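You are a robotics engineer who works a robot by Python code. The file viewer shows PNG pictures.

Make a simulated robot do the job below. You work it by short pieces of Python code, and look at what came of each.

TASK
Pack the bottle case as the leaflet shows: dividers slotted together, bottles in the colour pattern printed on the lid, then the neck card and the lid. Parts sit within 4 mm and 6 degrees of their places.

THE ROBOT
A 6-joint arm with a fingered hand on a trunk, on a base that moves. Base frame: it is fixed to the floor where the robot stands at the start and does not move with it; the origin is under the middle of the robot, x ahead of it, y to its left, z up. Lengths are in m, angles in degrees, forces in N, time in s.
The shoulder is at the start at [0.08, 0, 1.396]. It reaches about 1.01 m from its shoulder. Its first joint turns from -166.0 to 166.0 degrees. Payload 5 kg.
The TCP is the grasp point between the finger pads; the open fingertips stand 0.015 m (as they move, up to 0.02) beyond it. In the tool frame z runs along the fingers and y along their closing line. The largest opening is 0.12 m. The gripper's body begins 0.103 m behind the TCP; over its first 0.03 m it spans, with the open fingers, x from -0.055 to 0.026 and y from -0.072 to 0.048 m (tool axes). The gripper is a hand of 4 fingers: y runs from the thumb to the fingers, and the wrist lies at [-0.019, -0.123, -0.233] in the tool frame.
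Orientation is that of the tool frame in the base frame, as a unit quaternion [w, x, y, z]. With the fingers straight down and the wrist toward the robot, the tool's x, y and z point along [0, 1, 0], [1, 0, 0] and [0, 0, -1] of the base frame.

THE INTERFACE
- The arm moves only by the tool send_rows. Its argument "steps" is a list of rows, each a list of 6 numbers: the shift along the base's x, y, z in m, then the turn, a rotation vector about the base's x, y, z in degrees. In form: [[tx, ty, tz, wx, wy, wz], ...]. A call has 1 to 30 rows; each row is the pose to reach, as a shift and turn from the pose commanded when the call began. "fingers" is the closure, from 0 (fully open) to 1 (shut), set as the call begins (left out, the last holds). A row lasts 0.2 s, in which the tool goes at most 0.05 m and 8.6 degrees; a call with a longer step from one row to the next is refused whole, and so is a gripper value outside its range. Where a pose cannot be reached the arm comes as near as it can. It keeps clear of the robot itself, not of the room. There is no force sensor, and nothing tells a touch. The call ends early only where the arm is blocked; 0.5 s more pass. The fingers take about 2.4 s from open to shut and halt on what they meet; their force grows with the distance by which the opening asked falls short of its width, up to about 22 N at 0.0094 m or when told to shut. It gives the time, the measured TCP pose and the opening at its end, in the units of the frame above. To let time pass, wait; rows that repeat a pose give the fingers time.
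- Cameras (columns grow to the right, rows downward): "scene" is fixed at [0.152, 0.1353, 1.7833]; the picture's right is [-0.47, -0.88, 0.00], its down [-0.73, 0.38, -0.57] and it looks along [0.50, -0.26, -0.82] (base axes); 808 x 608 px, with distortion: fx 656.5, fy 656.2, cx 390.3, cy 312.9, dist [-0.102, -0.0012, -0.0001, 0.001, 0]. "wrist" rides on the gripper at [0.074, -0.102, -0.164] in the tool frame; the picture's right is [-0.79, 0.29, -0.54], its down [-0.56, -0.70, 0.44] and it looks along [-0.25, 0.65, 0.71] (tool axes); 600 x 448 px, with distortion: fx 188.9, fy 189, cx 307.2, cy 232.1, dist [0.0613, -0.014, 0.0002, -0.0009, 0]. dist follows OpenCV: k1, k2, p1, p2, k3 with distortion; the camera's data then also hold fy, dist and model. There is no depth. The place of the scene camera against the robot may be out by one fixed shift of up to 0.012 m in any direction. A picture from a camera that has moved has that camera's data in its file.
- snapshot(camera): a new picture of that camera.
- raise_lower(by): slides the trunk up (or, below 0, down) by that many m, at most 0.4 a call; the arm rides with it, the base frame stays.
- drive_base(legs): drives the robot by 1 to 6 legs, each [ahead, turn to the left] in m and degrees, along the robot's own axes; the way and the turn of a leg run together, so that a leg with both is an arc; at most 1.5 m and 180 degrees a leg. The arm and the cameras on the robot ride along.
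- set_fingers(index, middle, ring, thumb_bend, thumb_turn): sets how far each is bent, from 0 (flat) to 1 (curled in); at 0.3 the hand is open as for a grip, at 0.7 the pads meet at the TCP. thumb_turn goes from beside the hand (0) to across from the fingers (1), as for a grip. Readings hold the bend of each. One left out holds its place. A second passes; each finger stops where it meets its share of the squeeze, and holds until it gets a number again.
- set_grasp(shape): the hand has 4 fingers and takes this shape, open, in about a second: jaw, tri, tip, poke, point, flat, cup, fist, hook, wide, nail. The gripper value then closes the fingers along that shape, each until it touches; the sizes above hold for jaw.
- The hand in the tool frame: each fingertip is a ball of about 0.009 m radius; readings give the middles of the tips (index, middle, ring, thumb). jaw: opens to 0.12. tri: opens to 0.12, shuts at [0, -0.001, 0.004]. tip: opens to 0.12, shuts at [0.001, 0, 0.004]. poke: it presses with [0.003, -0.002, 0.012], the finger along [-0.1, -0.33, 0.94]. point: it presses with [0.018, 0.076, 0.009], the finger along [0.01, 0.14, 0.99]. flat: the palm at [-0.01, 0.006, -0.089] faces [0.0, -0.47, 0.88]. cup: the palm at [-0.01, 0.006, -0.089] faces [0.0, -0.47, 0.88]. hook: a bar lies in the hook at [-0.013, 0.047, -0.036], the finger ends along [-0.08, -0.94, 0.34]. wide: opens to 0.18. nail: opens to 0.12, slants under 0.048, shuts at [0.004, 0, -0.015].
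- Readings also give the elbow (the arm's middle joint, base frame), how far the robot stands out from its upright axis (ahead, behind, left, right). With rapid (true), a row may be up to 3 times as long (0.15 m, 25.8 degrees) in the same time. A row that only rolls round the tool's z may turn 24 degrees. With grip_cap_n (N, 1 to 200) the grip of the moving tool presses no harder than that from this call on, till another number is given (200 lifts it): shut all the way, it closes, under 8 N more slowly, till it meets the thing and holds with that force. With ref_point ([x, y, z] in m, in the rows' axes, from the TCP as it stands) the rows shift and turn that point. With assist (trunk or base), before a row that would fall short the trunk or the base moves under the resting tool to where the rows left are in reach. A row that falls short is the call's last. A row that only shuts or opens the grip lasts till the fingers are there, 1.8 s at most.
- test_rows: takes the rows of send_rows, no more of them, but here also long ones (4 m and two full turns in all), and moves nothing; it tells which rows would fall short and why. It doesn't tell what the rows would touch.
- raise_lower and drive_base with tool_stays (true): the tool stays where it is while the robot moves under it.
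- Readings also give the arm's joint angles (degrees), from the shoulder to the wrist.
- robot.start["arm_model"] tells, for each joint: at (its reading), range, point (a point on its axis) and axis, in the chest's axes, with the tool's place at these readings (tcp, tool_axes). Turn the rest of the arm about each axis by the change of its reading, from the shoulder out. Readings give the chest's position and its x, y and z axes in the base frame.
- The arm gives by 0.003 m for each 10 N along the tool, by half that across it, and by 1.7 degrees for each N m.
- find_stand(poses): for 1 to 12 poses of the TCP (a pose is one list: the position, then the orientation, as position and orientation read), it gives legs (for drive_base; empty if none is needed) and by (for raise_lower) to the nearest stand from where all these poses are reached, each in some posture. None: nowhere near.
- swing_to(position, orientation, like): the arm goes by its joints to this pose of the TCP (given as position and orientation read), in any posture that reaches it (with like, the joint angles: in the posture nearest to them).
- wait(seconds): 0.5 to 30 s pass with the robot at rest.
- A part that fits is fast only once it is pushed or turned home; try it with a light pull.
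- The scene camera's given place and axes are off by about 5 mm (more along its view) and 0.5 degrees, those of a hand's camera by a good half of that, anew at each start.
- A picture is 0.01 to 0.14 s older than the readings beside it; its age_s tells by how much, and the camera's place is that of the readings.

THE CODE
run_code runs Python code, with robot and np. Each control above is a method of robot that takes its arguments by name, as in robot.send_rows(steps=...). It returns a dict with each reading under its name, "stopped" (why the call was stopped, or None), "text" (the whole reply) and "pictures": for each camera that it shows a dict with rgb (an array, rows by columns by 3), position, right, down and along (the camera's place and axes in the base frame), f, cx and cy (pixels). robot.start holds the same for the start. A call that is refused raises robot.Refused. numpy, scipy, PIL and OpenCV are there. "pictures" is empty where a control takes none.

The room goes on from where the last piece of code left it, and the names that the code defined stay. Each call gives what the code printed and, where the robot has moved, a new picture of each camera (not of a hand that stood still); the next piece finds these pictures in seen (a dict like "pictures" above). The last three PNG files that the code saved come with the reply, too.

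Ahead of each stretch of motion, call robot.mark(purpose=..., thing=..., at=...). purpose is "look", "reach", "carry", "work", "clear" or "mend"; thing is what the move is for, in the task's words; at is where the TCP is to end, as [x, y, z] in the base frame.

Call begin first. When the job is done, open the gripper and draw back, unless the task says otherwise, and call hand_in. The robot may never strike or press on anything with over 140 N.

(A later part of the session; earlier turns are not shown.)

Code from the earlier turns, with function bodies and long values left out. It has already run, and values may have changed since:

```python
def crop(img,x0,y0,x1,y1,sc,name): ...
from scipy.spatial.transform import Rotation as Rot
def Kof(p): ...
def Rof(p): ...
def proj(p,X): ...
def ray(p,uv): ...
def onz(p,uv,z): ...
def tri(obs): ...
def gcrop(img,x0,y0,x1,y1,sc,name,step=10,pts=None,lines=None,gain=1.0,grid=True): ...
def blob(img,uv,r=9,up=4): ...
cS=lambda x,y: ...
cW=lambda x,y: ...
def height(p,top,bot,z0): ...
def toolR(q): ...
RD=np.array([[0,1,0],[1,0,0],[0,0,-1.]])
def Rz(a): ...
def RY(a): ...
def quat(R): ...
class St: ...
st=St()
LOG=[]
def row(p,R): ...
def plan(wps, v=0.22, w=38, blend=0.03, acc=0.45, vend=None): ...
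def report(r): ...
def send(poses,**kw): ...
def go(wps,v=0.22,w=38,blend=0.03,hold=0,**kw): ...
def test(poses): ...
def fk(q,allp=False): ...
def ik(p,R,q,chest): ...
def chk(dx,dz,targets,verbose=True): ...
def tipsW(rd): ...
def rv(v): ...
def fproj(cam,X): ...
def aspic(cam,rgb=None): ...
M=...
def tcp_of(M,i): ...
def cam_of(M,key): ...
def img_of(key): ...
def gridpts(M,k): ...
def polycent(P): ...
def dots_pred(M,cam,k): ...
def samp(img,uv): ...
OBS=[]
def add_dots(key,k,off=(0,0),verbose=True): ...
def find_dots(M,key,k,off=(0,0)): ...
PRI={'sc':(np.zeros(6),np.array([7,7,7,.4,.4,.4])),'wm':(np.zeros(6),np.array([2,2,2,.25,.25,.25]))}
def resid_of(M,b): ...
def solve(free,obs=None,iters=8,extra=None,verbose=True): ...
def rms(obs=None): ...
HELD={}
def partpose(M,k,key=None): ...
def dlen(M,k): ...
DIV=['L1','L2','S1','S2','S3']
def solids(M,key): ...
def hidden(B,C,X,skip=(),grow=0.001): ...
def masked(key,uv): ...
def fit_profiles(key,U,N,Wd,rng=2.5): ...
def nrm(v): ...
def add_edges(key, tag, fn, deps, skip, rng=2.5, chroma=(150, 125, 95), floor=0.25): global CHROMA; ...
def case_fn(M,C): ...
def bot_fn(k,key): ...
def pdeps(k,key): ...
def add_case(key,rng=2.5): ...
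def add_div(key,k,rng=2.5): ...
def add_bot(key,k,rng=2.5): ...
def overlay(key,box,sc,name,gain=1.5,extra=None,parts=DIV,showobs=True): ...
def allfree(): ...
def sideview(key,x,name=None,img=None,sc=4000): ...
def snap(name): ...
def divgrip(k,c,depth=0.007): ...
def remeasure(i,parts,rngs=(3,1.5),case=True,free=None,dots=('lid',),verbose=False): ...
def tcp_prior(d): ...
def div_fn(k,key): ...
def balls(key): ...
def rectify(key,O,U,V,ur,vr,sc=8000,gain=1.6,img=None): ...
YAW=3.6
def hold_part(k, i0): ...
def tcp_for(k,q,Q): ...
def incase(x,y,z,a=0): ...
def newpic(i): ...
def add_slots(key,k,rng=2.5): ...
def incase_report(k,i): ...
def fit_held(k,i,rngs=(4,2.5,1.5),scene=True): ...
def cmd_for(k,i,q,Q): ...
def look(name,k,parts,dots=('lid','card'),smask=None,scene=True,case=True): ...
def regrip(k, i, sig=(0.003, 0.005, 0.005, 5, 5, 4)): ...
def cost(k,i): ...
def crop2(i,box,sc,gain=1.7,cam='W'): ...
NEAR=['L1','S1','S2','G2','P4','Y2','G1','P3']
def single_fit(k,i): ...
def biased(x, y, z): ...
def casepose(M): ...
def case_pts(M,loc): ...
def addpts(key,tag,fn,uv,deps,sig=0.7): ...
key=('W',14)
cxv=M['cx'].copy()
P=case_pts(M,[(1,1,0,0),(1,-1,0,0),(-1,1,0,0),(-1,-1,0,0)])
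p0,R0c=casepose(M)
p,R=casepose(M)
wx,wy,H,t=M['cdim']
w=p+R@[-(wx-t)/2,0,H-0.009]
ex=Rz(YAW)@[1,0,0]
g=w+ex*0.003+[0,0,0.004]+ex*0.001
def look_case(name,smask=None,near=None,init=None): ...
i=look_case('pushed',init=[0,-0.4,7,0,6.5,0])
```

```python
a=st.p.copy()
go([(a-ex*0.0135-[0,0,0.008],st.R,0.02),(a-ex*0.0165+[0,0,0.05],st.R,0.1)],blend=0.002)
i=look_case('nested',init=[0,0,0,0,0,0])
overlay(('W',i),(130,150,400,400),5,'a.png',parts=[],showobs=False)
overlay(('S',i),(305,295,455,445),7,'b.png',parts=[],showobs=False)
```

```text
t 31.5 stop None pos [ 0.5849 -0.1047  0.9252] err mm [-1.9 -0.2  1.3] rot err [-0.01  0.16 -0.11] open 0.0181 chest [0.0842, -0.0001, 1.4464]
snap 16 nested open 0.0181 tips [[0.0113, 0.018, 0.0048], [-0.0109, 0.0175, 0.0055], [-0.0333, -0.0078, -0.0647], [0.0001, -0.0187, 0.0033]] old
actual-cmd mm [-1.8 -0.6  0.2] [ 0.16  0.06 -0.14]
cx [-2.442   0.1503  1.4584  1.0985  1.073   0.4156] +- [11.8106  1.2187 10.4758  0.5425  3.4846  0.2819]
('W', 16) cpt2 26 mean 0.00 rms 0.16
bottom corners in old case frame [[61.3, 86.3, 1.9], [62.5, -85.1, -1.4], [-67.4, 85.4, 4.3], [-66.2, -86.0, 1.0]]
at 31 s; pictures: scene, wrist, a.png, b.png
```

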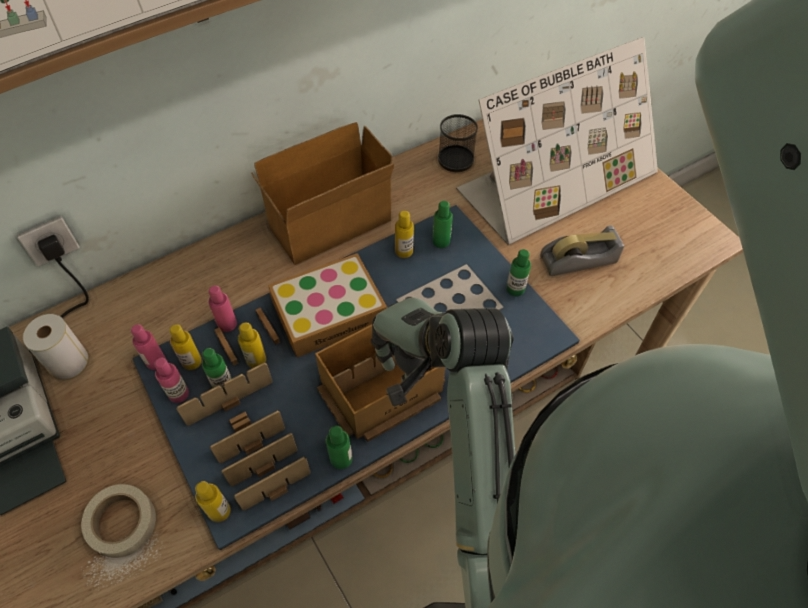

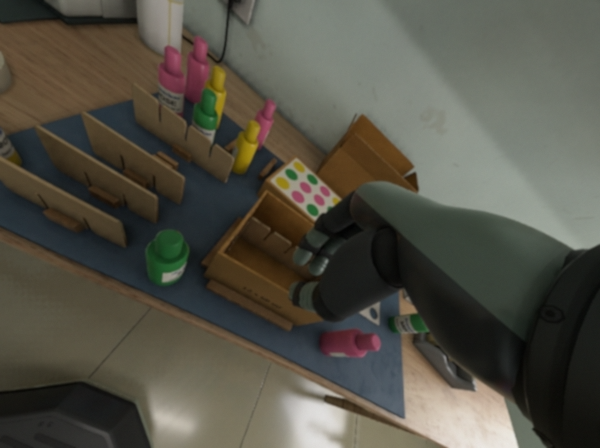

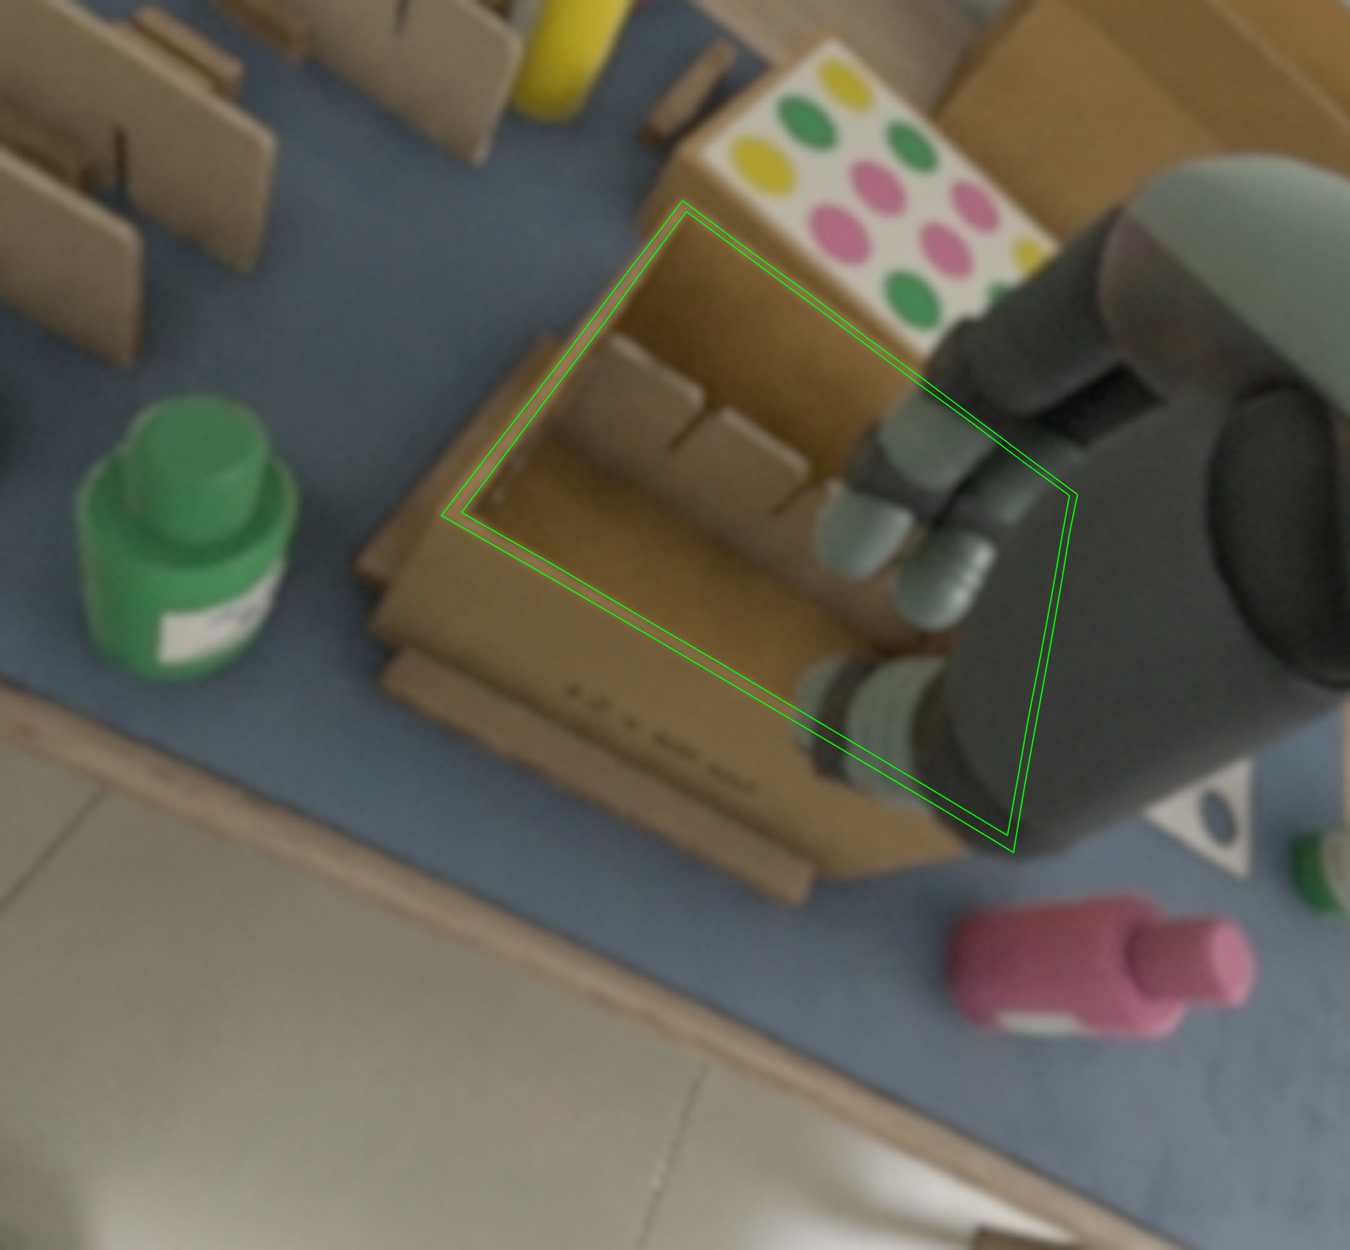

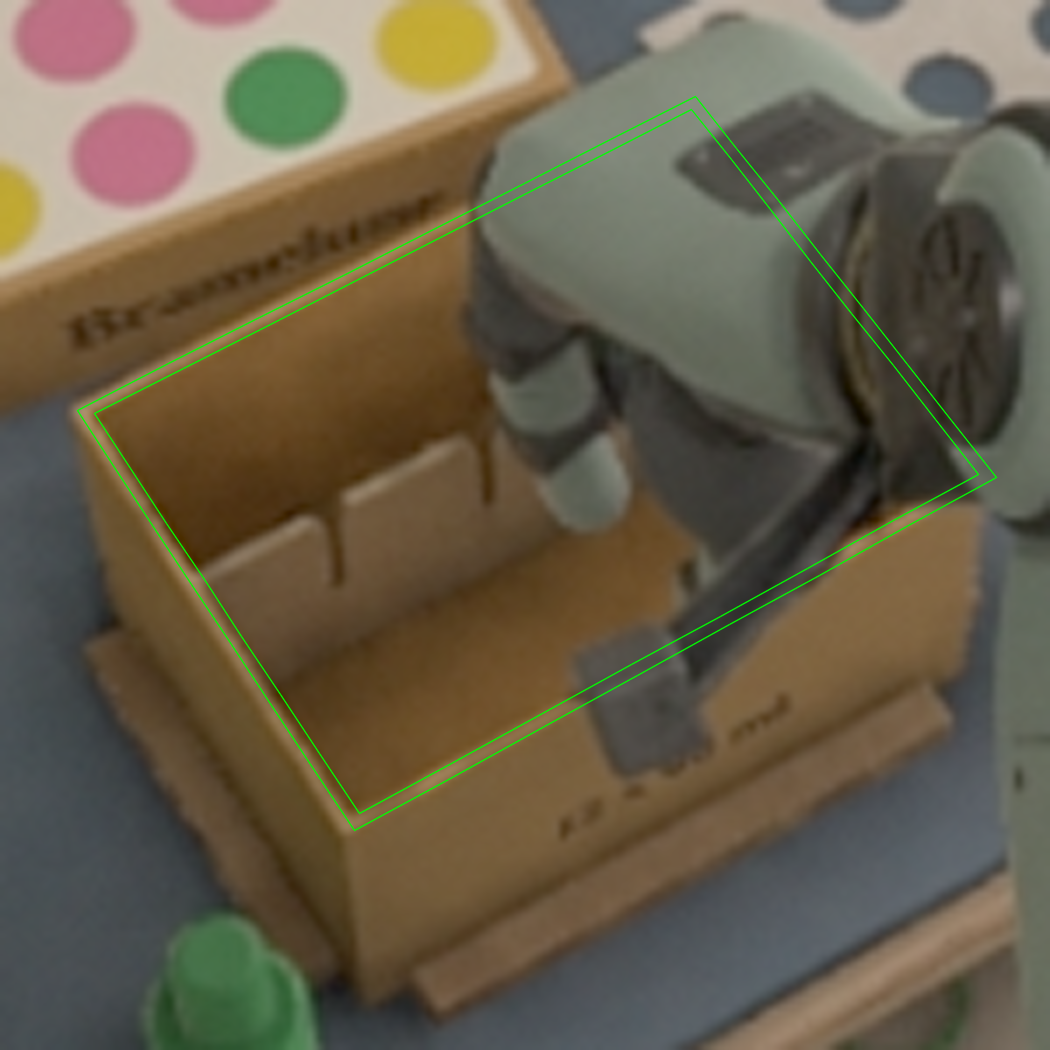

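```python
M['cx']=np.zeros(6);PRI['cx']=(np.zeros(6),np.array([2,2,1e-4,1e-4,1e-4,1.]))
OBS[:]=[b for b in OBS if b['tag'] not in('cpt','cpt2')]
# the old case pictures belong to the old place: freeze them
OLDCASE=[b for b in OBS if b['tag']=='case' and b['key'][1]<=11]
OBS[:]=[b for b in OBS if b['tag']!='case']
def casepose0(M): return np.array([M['case'][0],M['case'][1],M['zm'][0]]),Rz(M['case'][2])
def wrap(b):
    f=b['fn']
    def g(M,cam):
        sv=M['cx'];M['cx']=np.zeros(6)
        try: return f(M,cam)
        finally: M['cx']=sv
    return dict(b,fn=g,tag='case0')
OBS+= [wrap(b) for b in OLDCASE]
def add_case(key,rng=2.5): add_edges(key,'case',case_fn,['case','cx','cdim','zm'],('case',),rng,(165,125,78))
LOG[16]['Smask']=[[(370,296),(500,290),(500,480),(446,480),(446,368),(430,370),(408,394),(406,406),(392,408),(385,390),(398,380),(382,372),(370,345)]]
for rng in (2.5,1.5):
    add_case(('W',16),rng);add_case(('S',16),rng);solve(['cx',('t',16)],verbose=rng==1.5)
def seat(k,x,y,a=0):
    q,Q=incase(x,y,0.003,a);kk=k
    M[k+'_0']=M[k].copy()
    M[k]=np.array([q[0],q[1],M['case'][2]+M['cx'][5]+a,0.003,0,0]);PRI[k]=(M[k].copy(),np.array([.0005,.001,.2,.005,.4,1.5]))
OBS[:]=[b for b in OBS if not b['tag'].startswith('L2')]
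seat('L2',0.021,0)
for rng in (2.5,1.5):
    for kk in (('W',16),('S',16)): add_div(kk,'L2',rng);add_slots(kk,'L2',rng)
    solve(['L2'],verbose=rng==1.5)
incase_report('L2',16)
def onplane(key,uv,x):
    cam=cam_of(M,key);p,R=tcp_of(M,key[1]);d=ray(aspic(cam),uv)[0]@R;o=(cam[0]-p)@R
    return (o+d*(x-o[0])/d[0])[1:]
for x in (0.010,0.012,0.014):
    print(x,[onplane(('W',16),uv,x).round(4) for uv in [(301.5,257),(308.5,246),(323,226),(358,204)]])
gcrop(LOG[16]['W']['rgb'],280,175,400,325,9,'a.png',gain=1.9)
gcrop(LOG[15]['S']['rgb'],360,305,440,405,12,'b.png',gain=1.9)
```

```text
cx [ 0.7142 -0.827  -0.      0.     -0.      0.0894] +- [0.2032 0.1476 0.0001 0.0001 0.0001 0.1654]
('t', 16) [-0.301  -0.0987 -0.084   0.0486 -0.0301 -0.0369] +- [0.114  0.154  0.1762 0.0366 0.0408 0.0233]
L2 [ 0.665  -0.0994  3.5792  0.005  -0.2013  0.0273] +- [0.0004 0.0005 0.1893 0.001  0.3328 0.6053]
L2 in case frame: bottom centre mm [21.3  0.   5. ]
  bottom ends [21.4 81.7  5. ] [ 21.2 -81.6   5. ] top ends [21.1 81.6 69.2] [ 21.  -81.6  69.1]
0.01 [array([0.0133, 0.0014]), array([ 0.0255, -0.0064]), array([ 0.0454, -0.0255]), array([ 0.037 , -0.0795])]
0.012 [array([ 0.0096, -0.0037]), array([ 0.0215, -0.0112]), array([ 0.0408, -0.0298]), array([ 0.0327, -0.0821])]
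0.014 [array([ 0.006 , -0.0088]), array([ 0.0175, -0.0161]), array([ 0.0362, -0.0341]), array([ 0.0283, -0.0847])]
at 31 s; pictures: a.png, b.png
```

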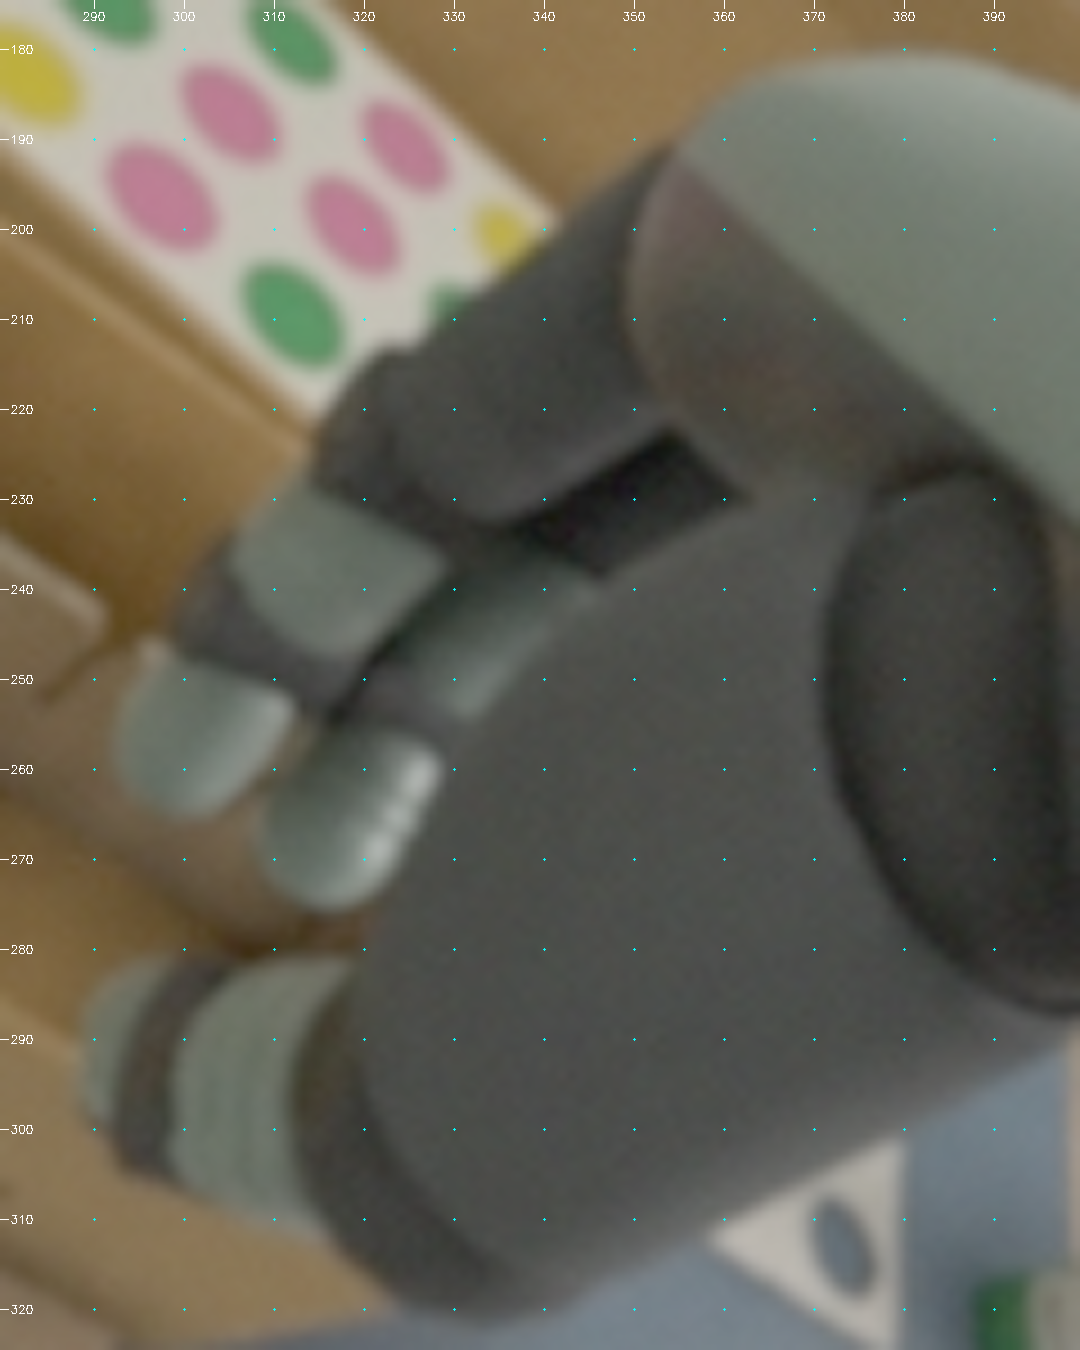

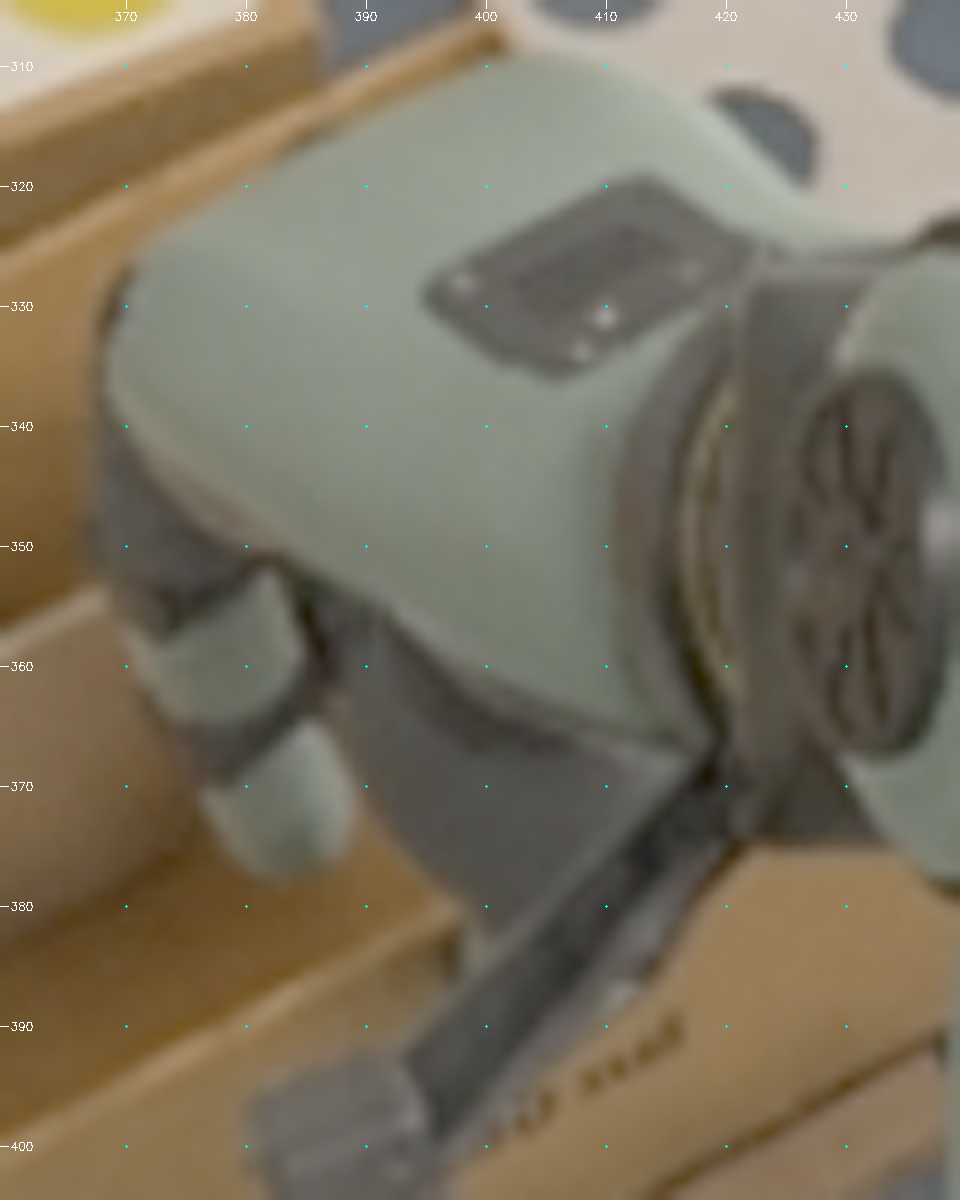

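```python
def RT(yaw,tilt): return Rz(yaw)@rv([0,tilt,0])@RD   # tilt<0: the wrist leans toward the thumb side
PINCH=np.array([0,-0.0028,0.004])   # the pinch as the cameras see it, tool frame
def grip_pose(k,c,depth,tilt):
    p,R=partpose(M,k);Rt=RT(M[k][2],tilt);return p+R@[0,c,M['ddim'][2]-depth]-Rt@PINCH,Rt
g,gR=grip_pose('L1',0.040,0.007,-6);print(g)
robot.mark(purpose="reach",thing="long divider",at=list(g))
go([(g+[-0.012,-0.03,0.085],gR),(g+[0,0,0.052],gR,0.1)],blend=0.04,fingers=0.88)
i=look('overL1',None,['L1','S1','S2','S3','P2','Y1','P1','Y3'],dots=())
p,R=tcp_of(M,i);print('L1 in tool',(partpose(M,'L1')[0]-p)@R)
overlay(('W',i),(200,140,400,340),6,'a.png',parts=['L1','P2','G1','Y1'],showobs=False)
gcrop(LOG[i]['S']['rgb'],305,295,455,445,7,'b.png',gain=1.6,grid=False)
```

```text
[0.7367 0.1862 0.8362]
t 34.1 stop None pos [0.7346 0.186  0.8894] err mm [-2.1 -0.2  1.2] rot err [-0.11  0.4  -0.14] open 0.0161 chest [0.0842, -0.0001, 1.4465]
snap 17 overL1 open 0.0161 tips [[0.0114, 0.0165, 0.0037], [-0.0113, 0.0157, 0.0034], [-0.0327, -0.0083, -0.0653], [0.0002, -0.0163, 0.0023]] old
actual-cmd mm [-1.3 -1.4 -0.1] [-0.13  0.36 -0.02]
L1 in tool [-0.0385 -0.0123  0.1127]
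at 34 s; pictures: scene, wrist, a.png, b.png
```

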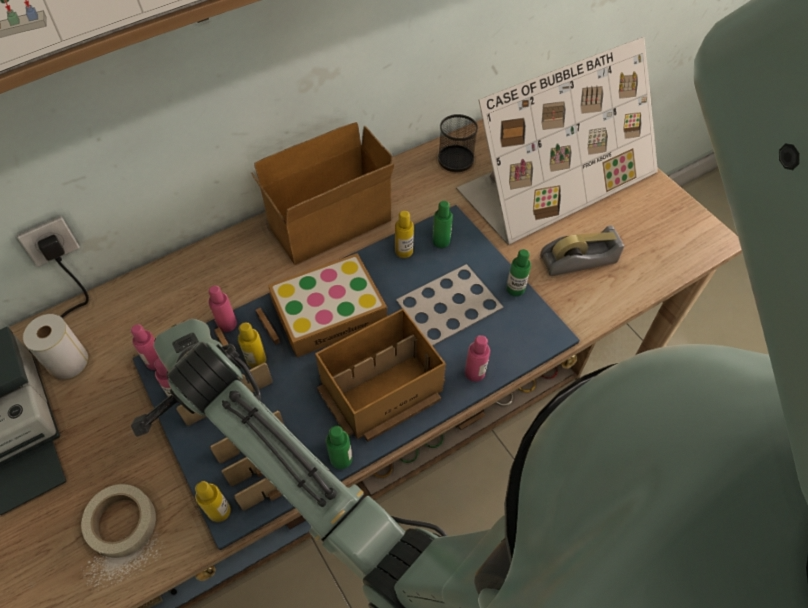

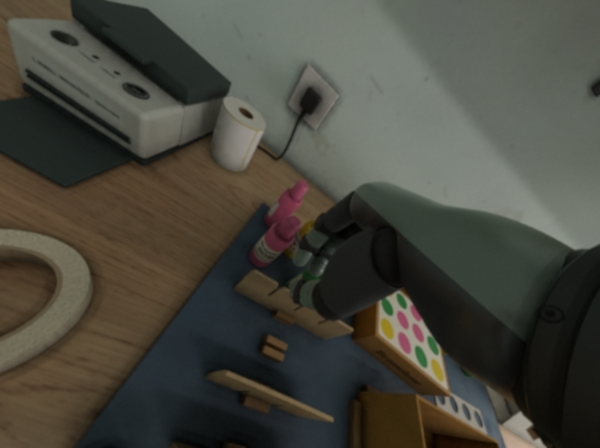

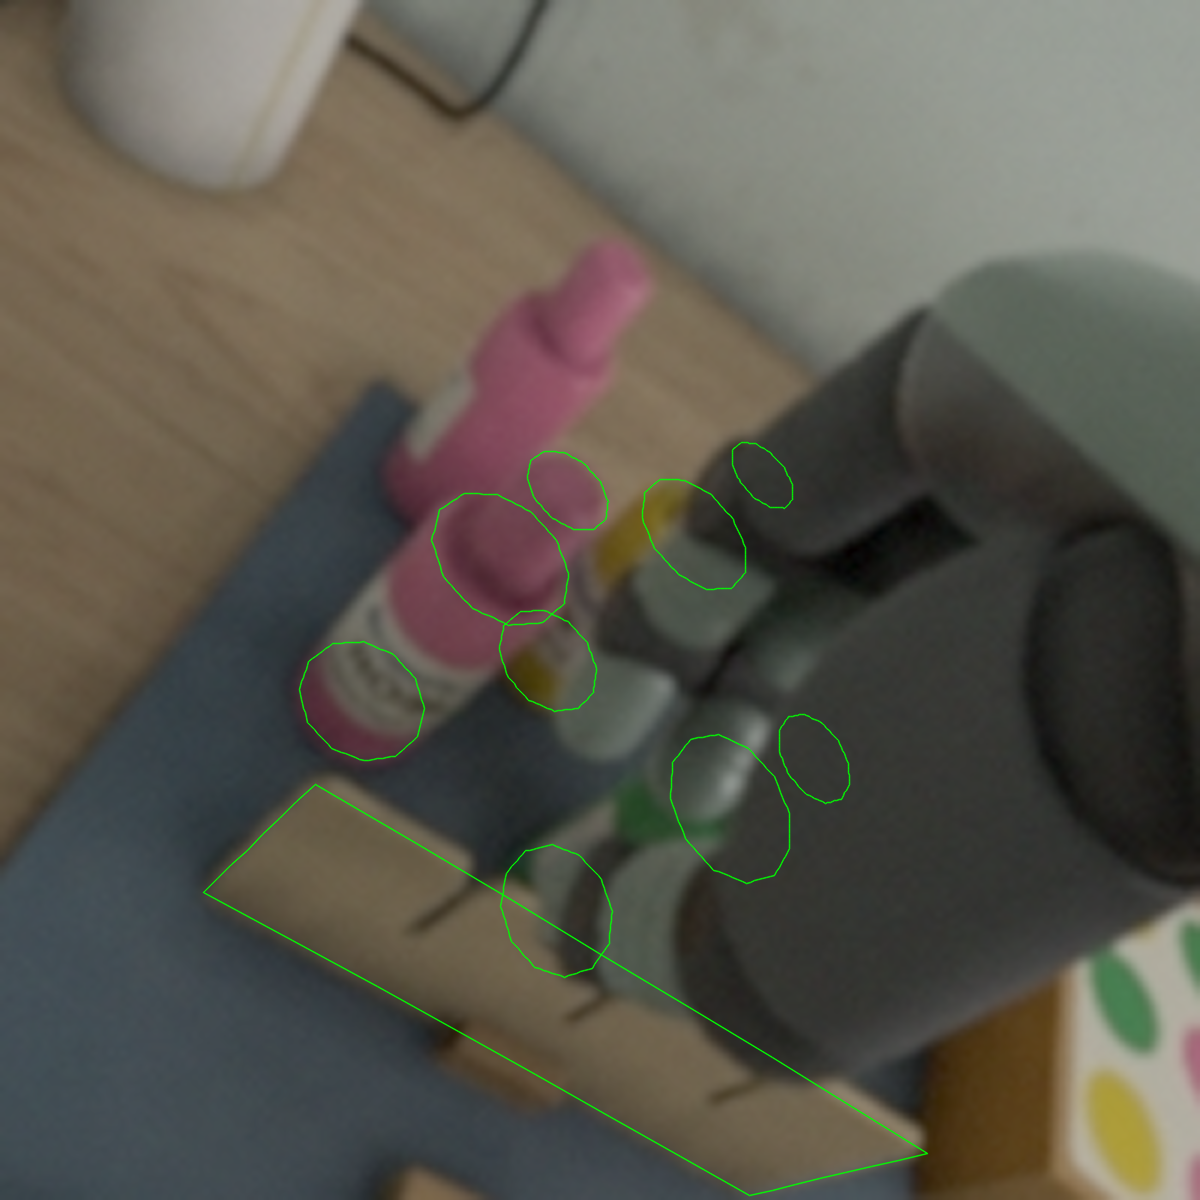

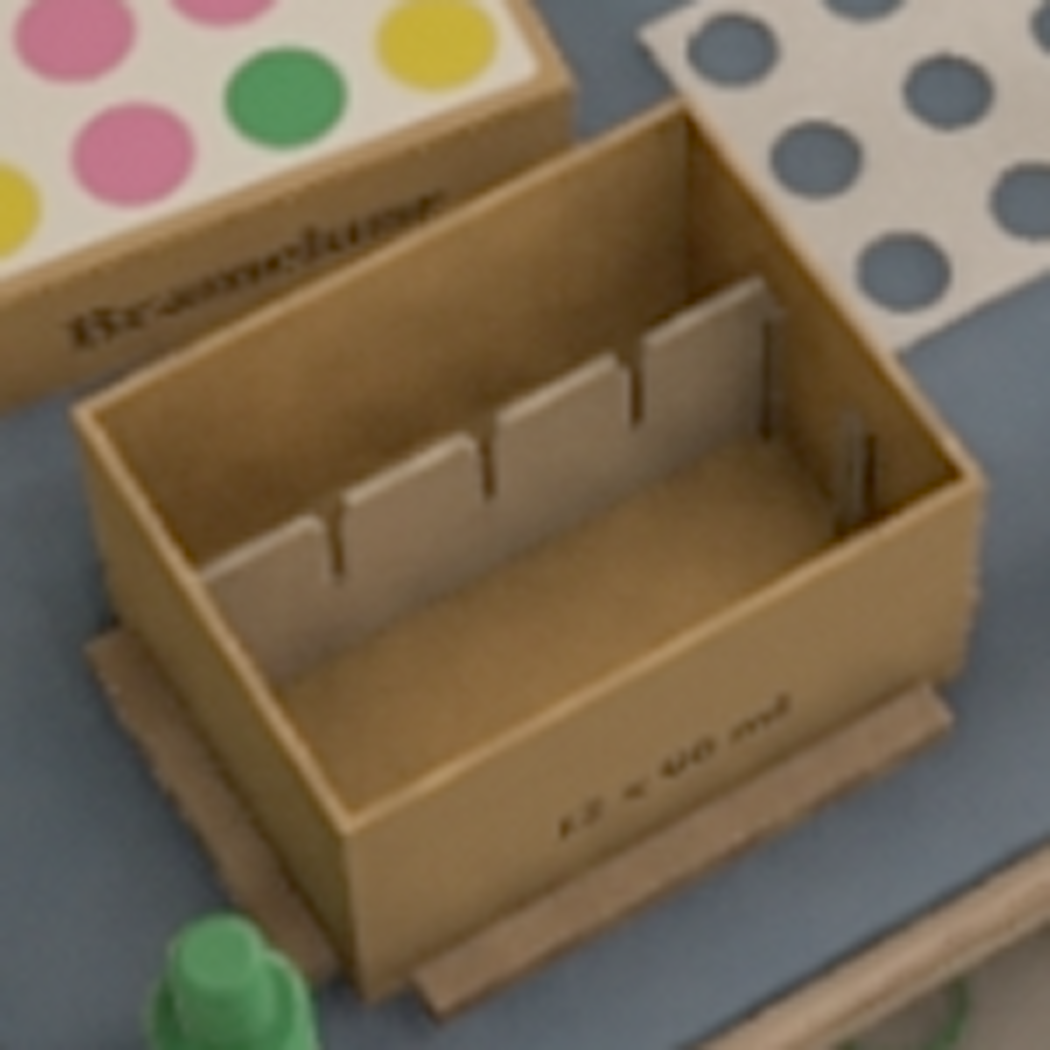

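```python
for rng in (2,1.5):
    add_case(('S',17),rng);add_div(('S',17),'L2',rng);add_slots(('S',17),'L2',rng);solve(['cx','L2'],verbose=rng==1.5)
incase_report('L2',17)
p,R=tcp_of(M,17);off=st.p-p;print(off)
go([(g+off*0.7,gR)],v=0.06)
r=send([(st.p,st.R)],fingers=1.0)
i=look('gripL1',None,['S1','S2','P2','P1','Y3'],dots=())
p,R=tcp_of(M,i);print('L1 in tool',(partpose(M,'L1')[0]-p)@R)
overlay(('W',i),(200,140,400,370),6,'a.png',parts=['L1','P2','G1','Y1'],showobs=False)
```

```text
cx [ 0.7292 -0.6054 -0.      0.     -0.      0.0178] +- [0.0914 0.0991 0.0001 0.0001 0.0001 0.0876]
L2 [ 0.6649 -0.0997  3.4982  0.0055 -0.2613 -0.1817] +- [0.0004 0.0004 0.1756 0.0009 0.3105 0.4109]
L2 in case frame: bottom centre mm [21.2 -0.4  5.5]
  bottom ends [21.2 81.2  5.2] [ 21.1 -82.1   5.7] top ends [21.  81.4 69.3] [ 20.8 -81.9  69.9]
[0.0013 0.0014 0.0001]
t 35.4 stop None pos [0.7359 0.1877 0.8352] err mm [-1.7  0.5 -1.1] rot err [-0.1   0.24 -0.14] open 0.0161 chest [0.0843, -0.0, 1.4465]
t 36.7 stop None pos [0.7359 0.1876 0.8353] err mm [-1.7  0.4 -1. ] rot err [-0.1   0.24 -0.14] open 0.0024 chest [0.0843, -0.0, 1.4464]
snap 18 gripL1 open 0.0024 tips [[0.0112, 0.008, 0.0039], [-0.0107, 0.008, 0.0034], [-0.0334, -0.0079, -0.0696], [-0.0003, -0.0091, 0.0016]] old
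actual-cmd mm [-0.4 -1.5 -1. ] [-0.09  0.34 -0.02]
L1 in tool [-0.0394 -0.0089  0.0599]
at 37 s; pictures: scene, wrist, a.png
```

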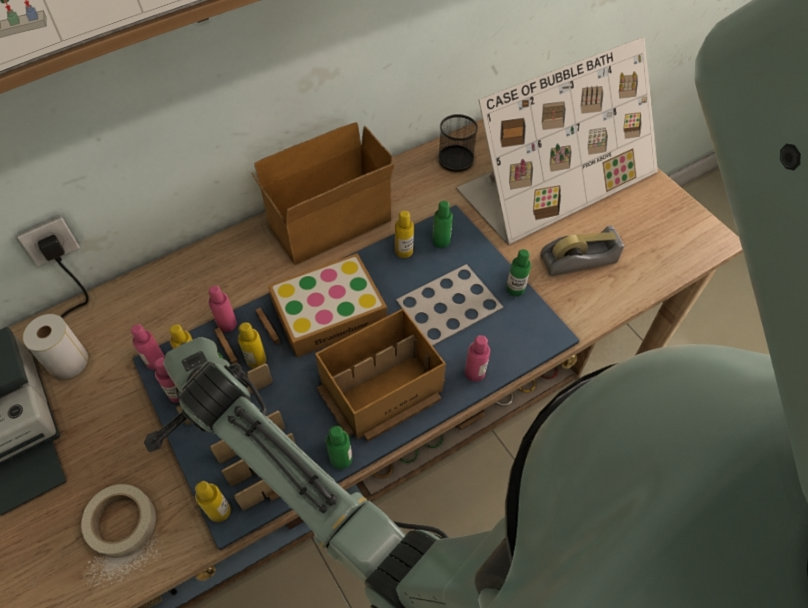

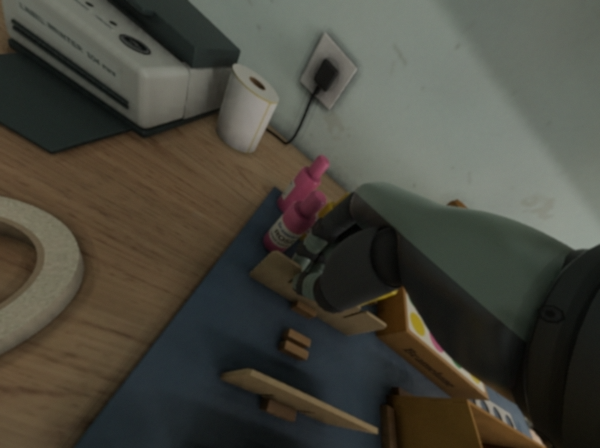

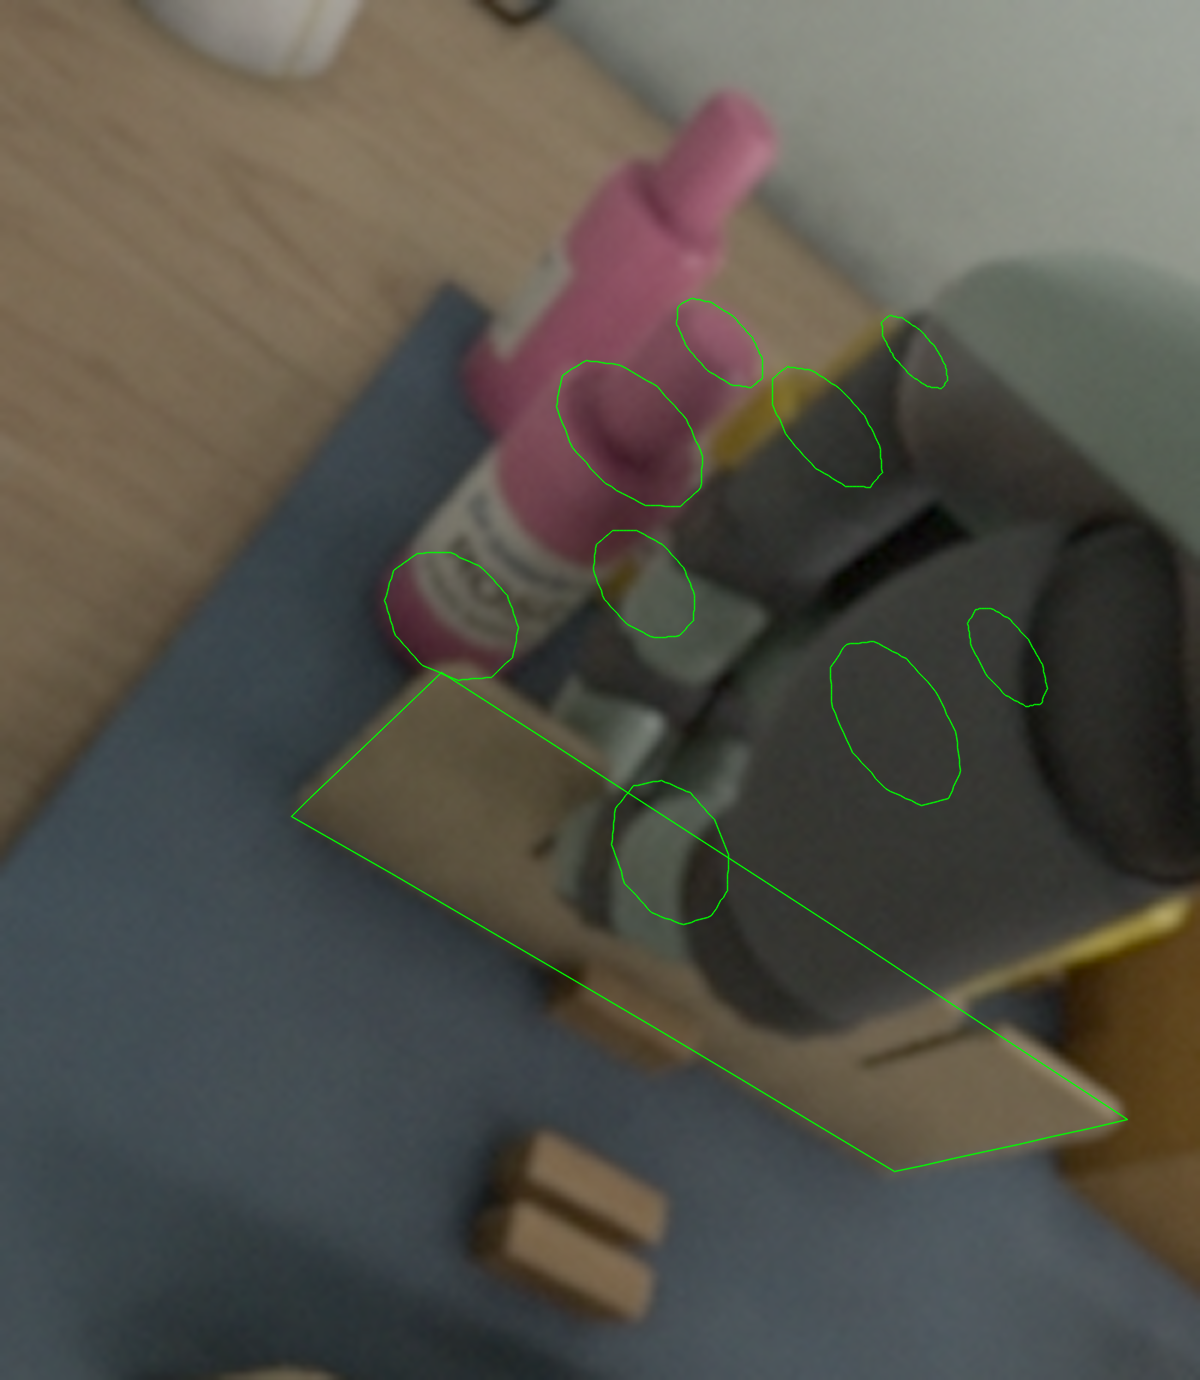

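```python
def hold_part(k,i0,sig=(.002,.004,.0008,4,0.5,3)):
    p,R=tcp_of(M,i0);q,Q=partpose(M,k)
    HELD[k]=[len(LOG),10**6,R.T@Q];M['h'+k]=np.r_[(q-p)@R,0,0,0]
    PRI['h'+k]=(M['h'+k].copy(),np.array(sig))
hold_part('L1',18)
tp,tR=tcp_for('L1',*incase(-0.021,0,0.092+0.008));print(tp)
robot.mark(purpose="carry",thing="long divider",at=list(tp-[0,0,0.085]))
a=st.p.copy()
go([(a+[0,0,0.03],st.R,0.06),((a[0]-0.005,a[1],tp[2]+0.014),st.R),((tp[0],tp[1],tp[2]+0.012),tR),(tp,tR,0.06)],blend=0.03)
NEAR=['S1','S2','G2','P4','Y2','G1','P3','P2']
i=look('L1hover','L1',NEAR,scene=False)
overlay(('W',i),(150,170,400,400),6,'a.png',parts=['L1','L2'])
overlay(('S',i),(305,275,455,445),7,'b.png',parts=['L1'],showobs=False)
```

```text
[ 0.6232 -0.0623  0.9353]
t 39.9 stop None pos [ 0.6213 -0.0633  0.9343] err mm [-1.9 -1.  -1. ] rot err [ 0.04 -0.03  0.12] open 0.0017 chest [0.0843, -0.0001, 1.4464]
snap 19 L1hover open 0.0017 tips [[0.0112, 0.008, 0.0039], [-0.0107, 0.008, 0.0034], [-0.0325, -0.0059, -0.0782], [-0.0003, -0.0091, 0.0016]] old
actual-cmd mm [-2.2 -0.5 -0.3] [0.19 0.04 0.03]
hL1 [-0.0383 -0.0094  0.0601  1.7716  0.1775 -0.0574] +- [0.0004 0.0003 0.0007 0.4668 0.3683 0.2266]
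('t', 19) [-1.0051  0.3109  0.8986  0.095   0.0186 -0.0392] +- [0.0865 0.1201 0.1368 0.0311 0.0373 0.0178]
('W', 19) L1 19 mean 0.02 rms 0.28
L1 in case frame: bottom centre mm [-23.8   0.9  99.3]
  bottom ends [-23.9  82.6  99.8] [-23.7 -80.7  98.8] top ends [-21.9  82.2 163.9] [-21.7 -81.1 162.9]
at 40 s; pictures: scene, wrist, a.png, b.png
```

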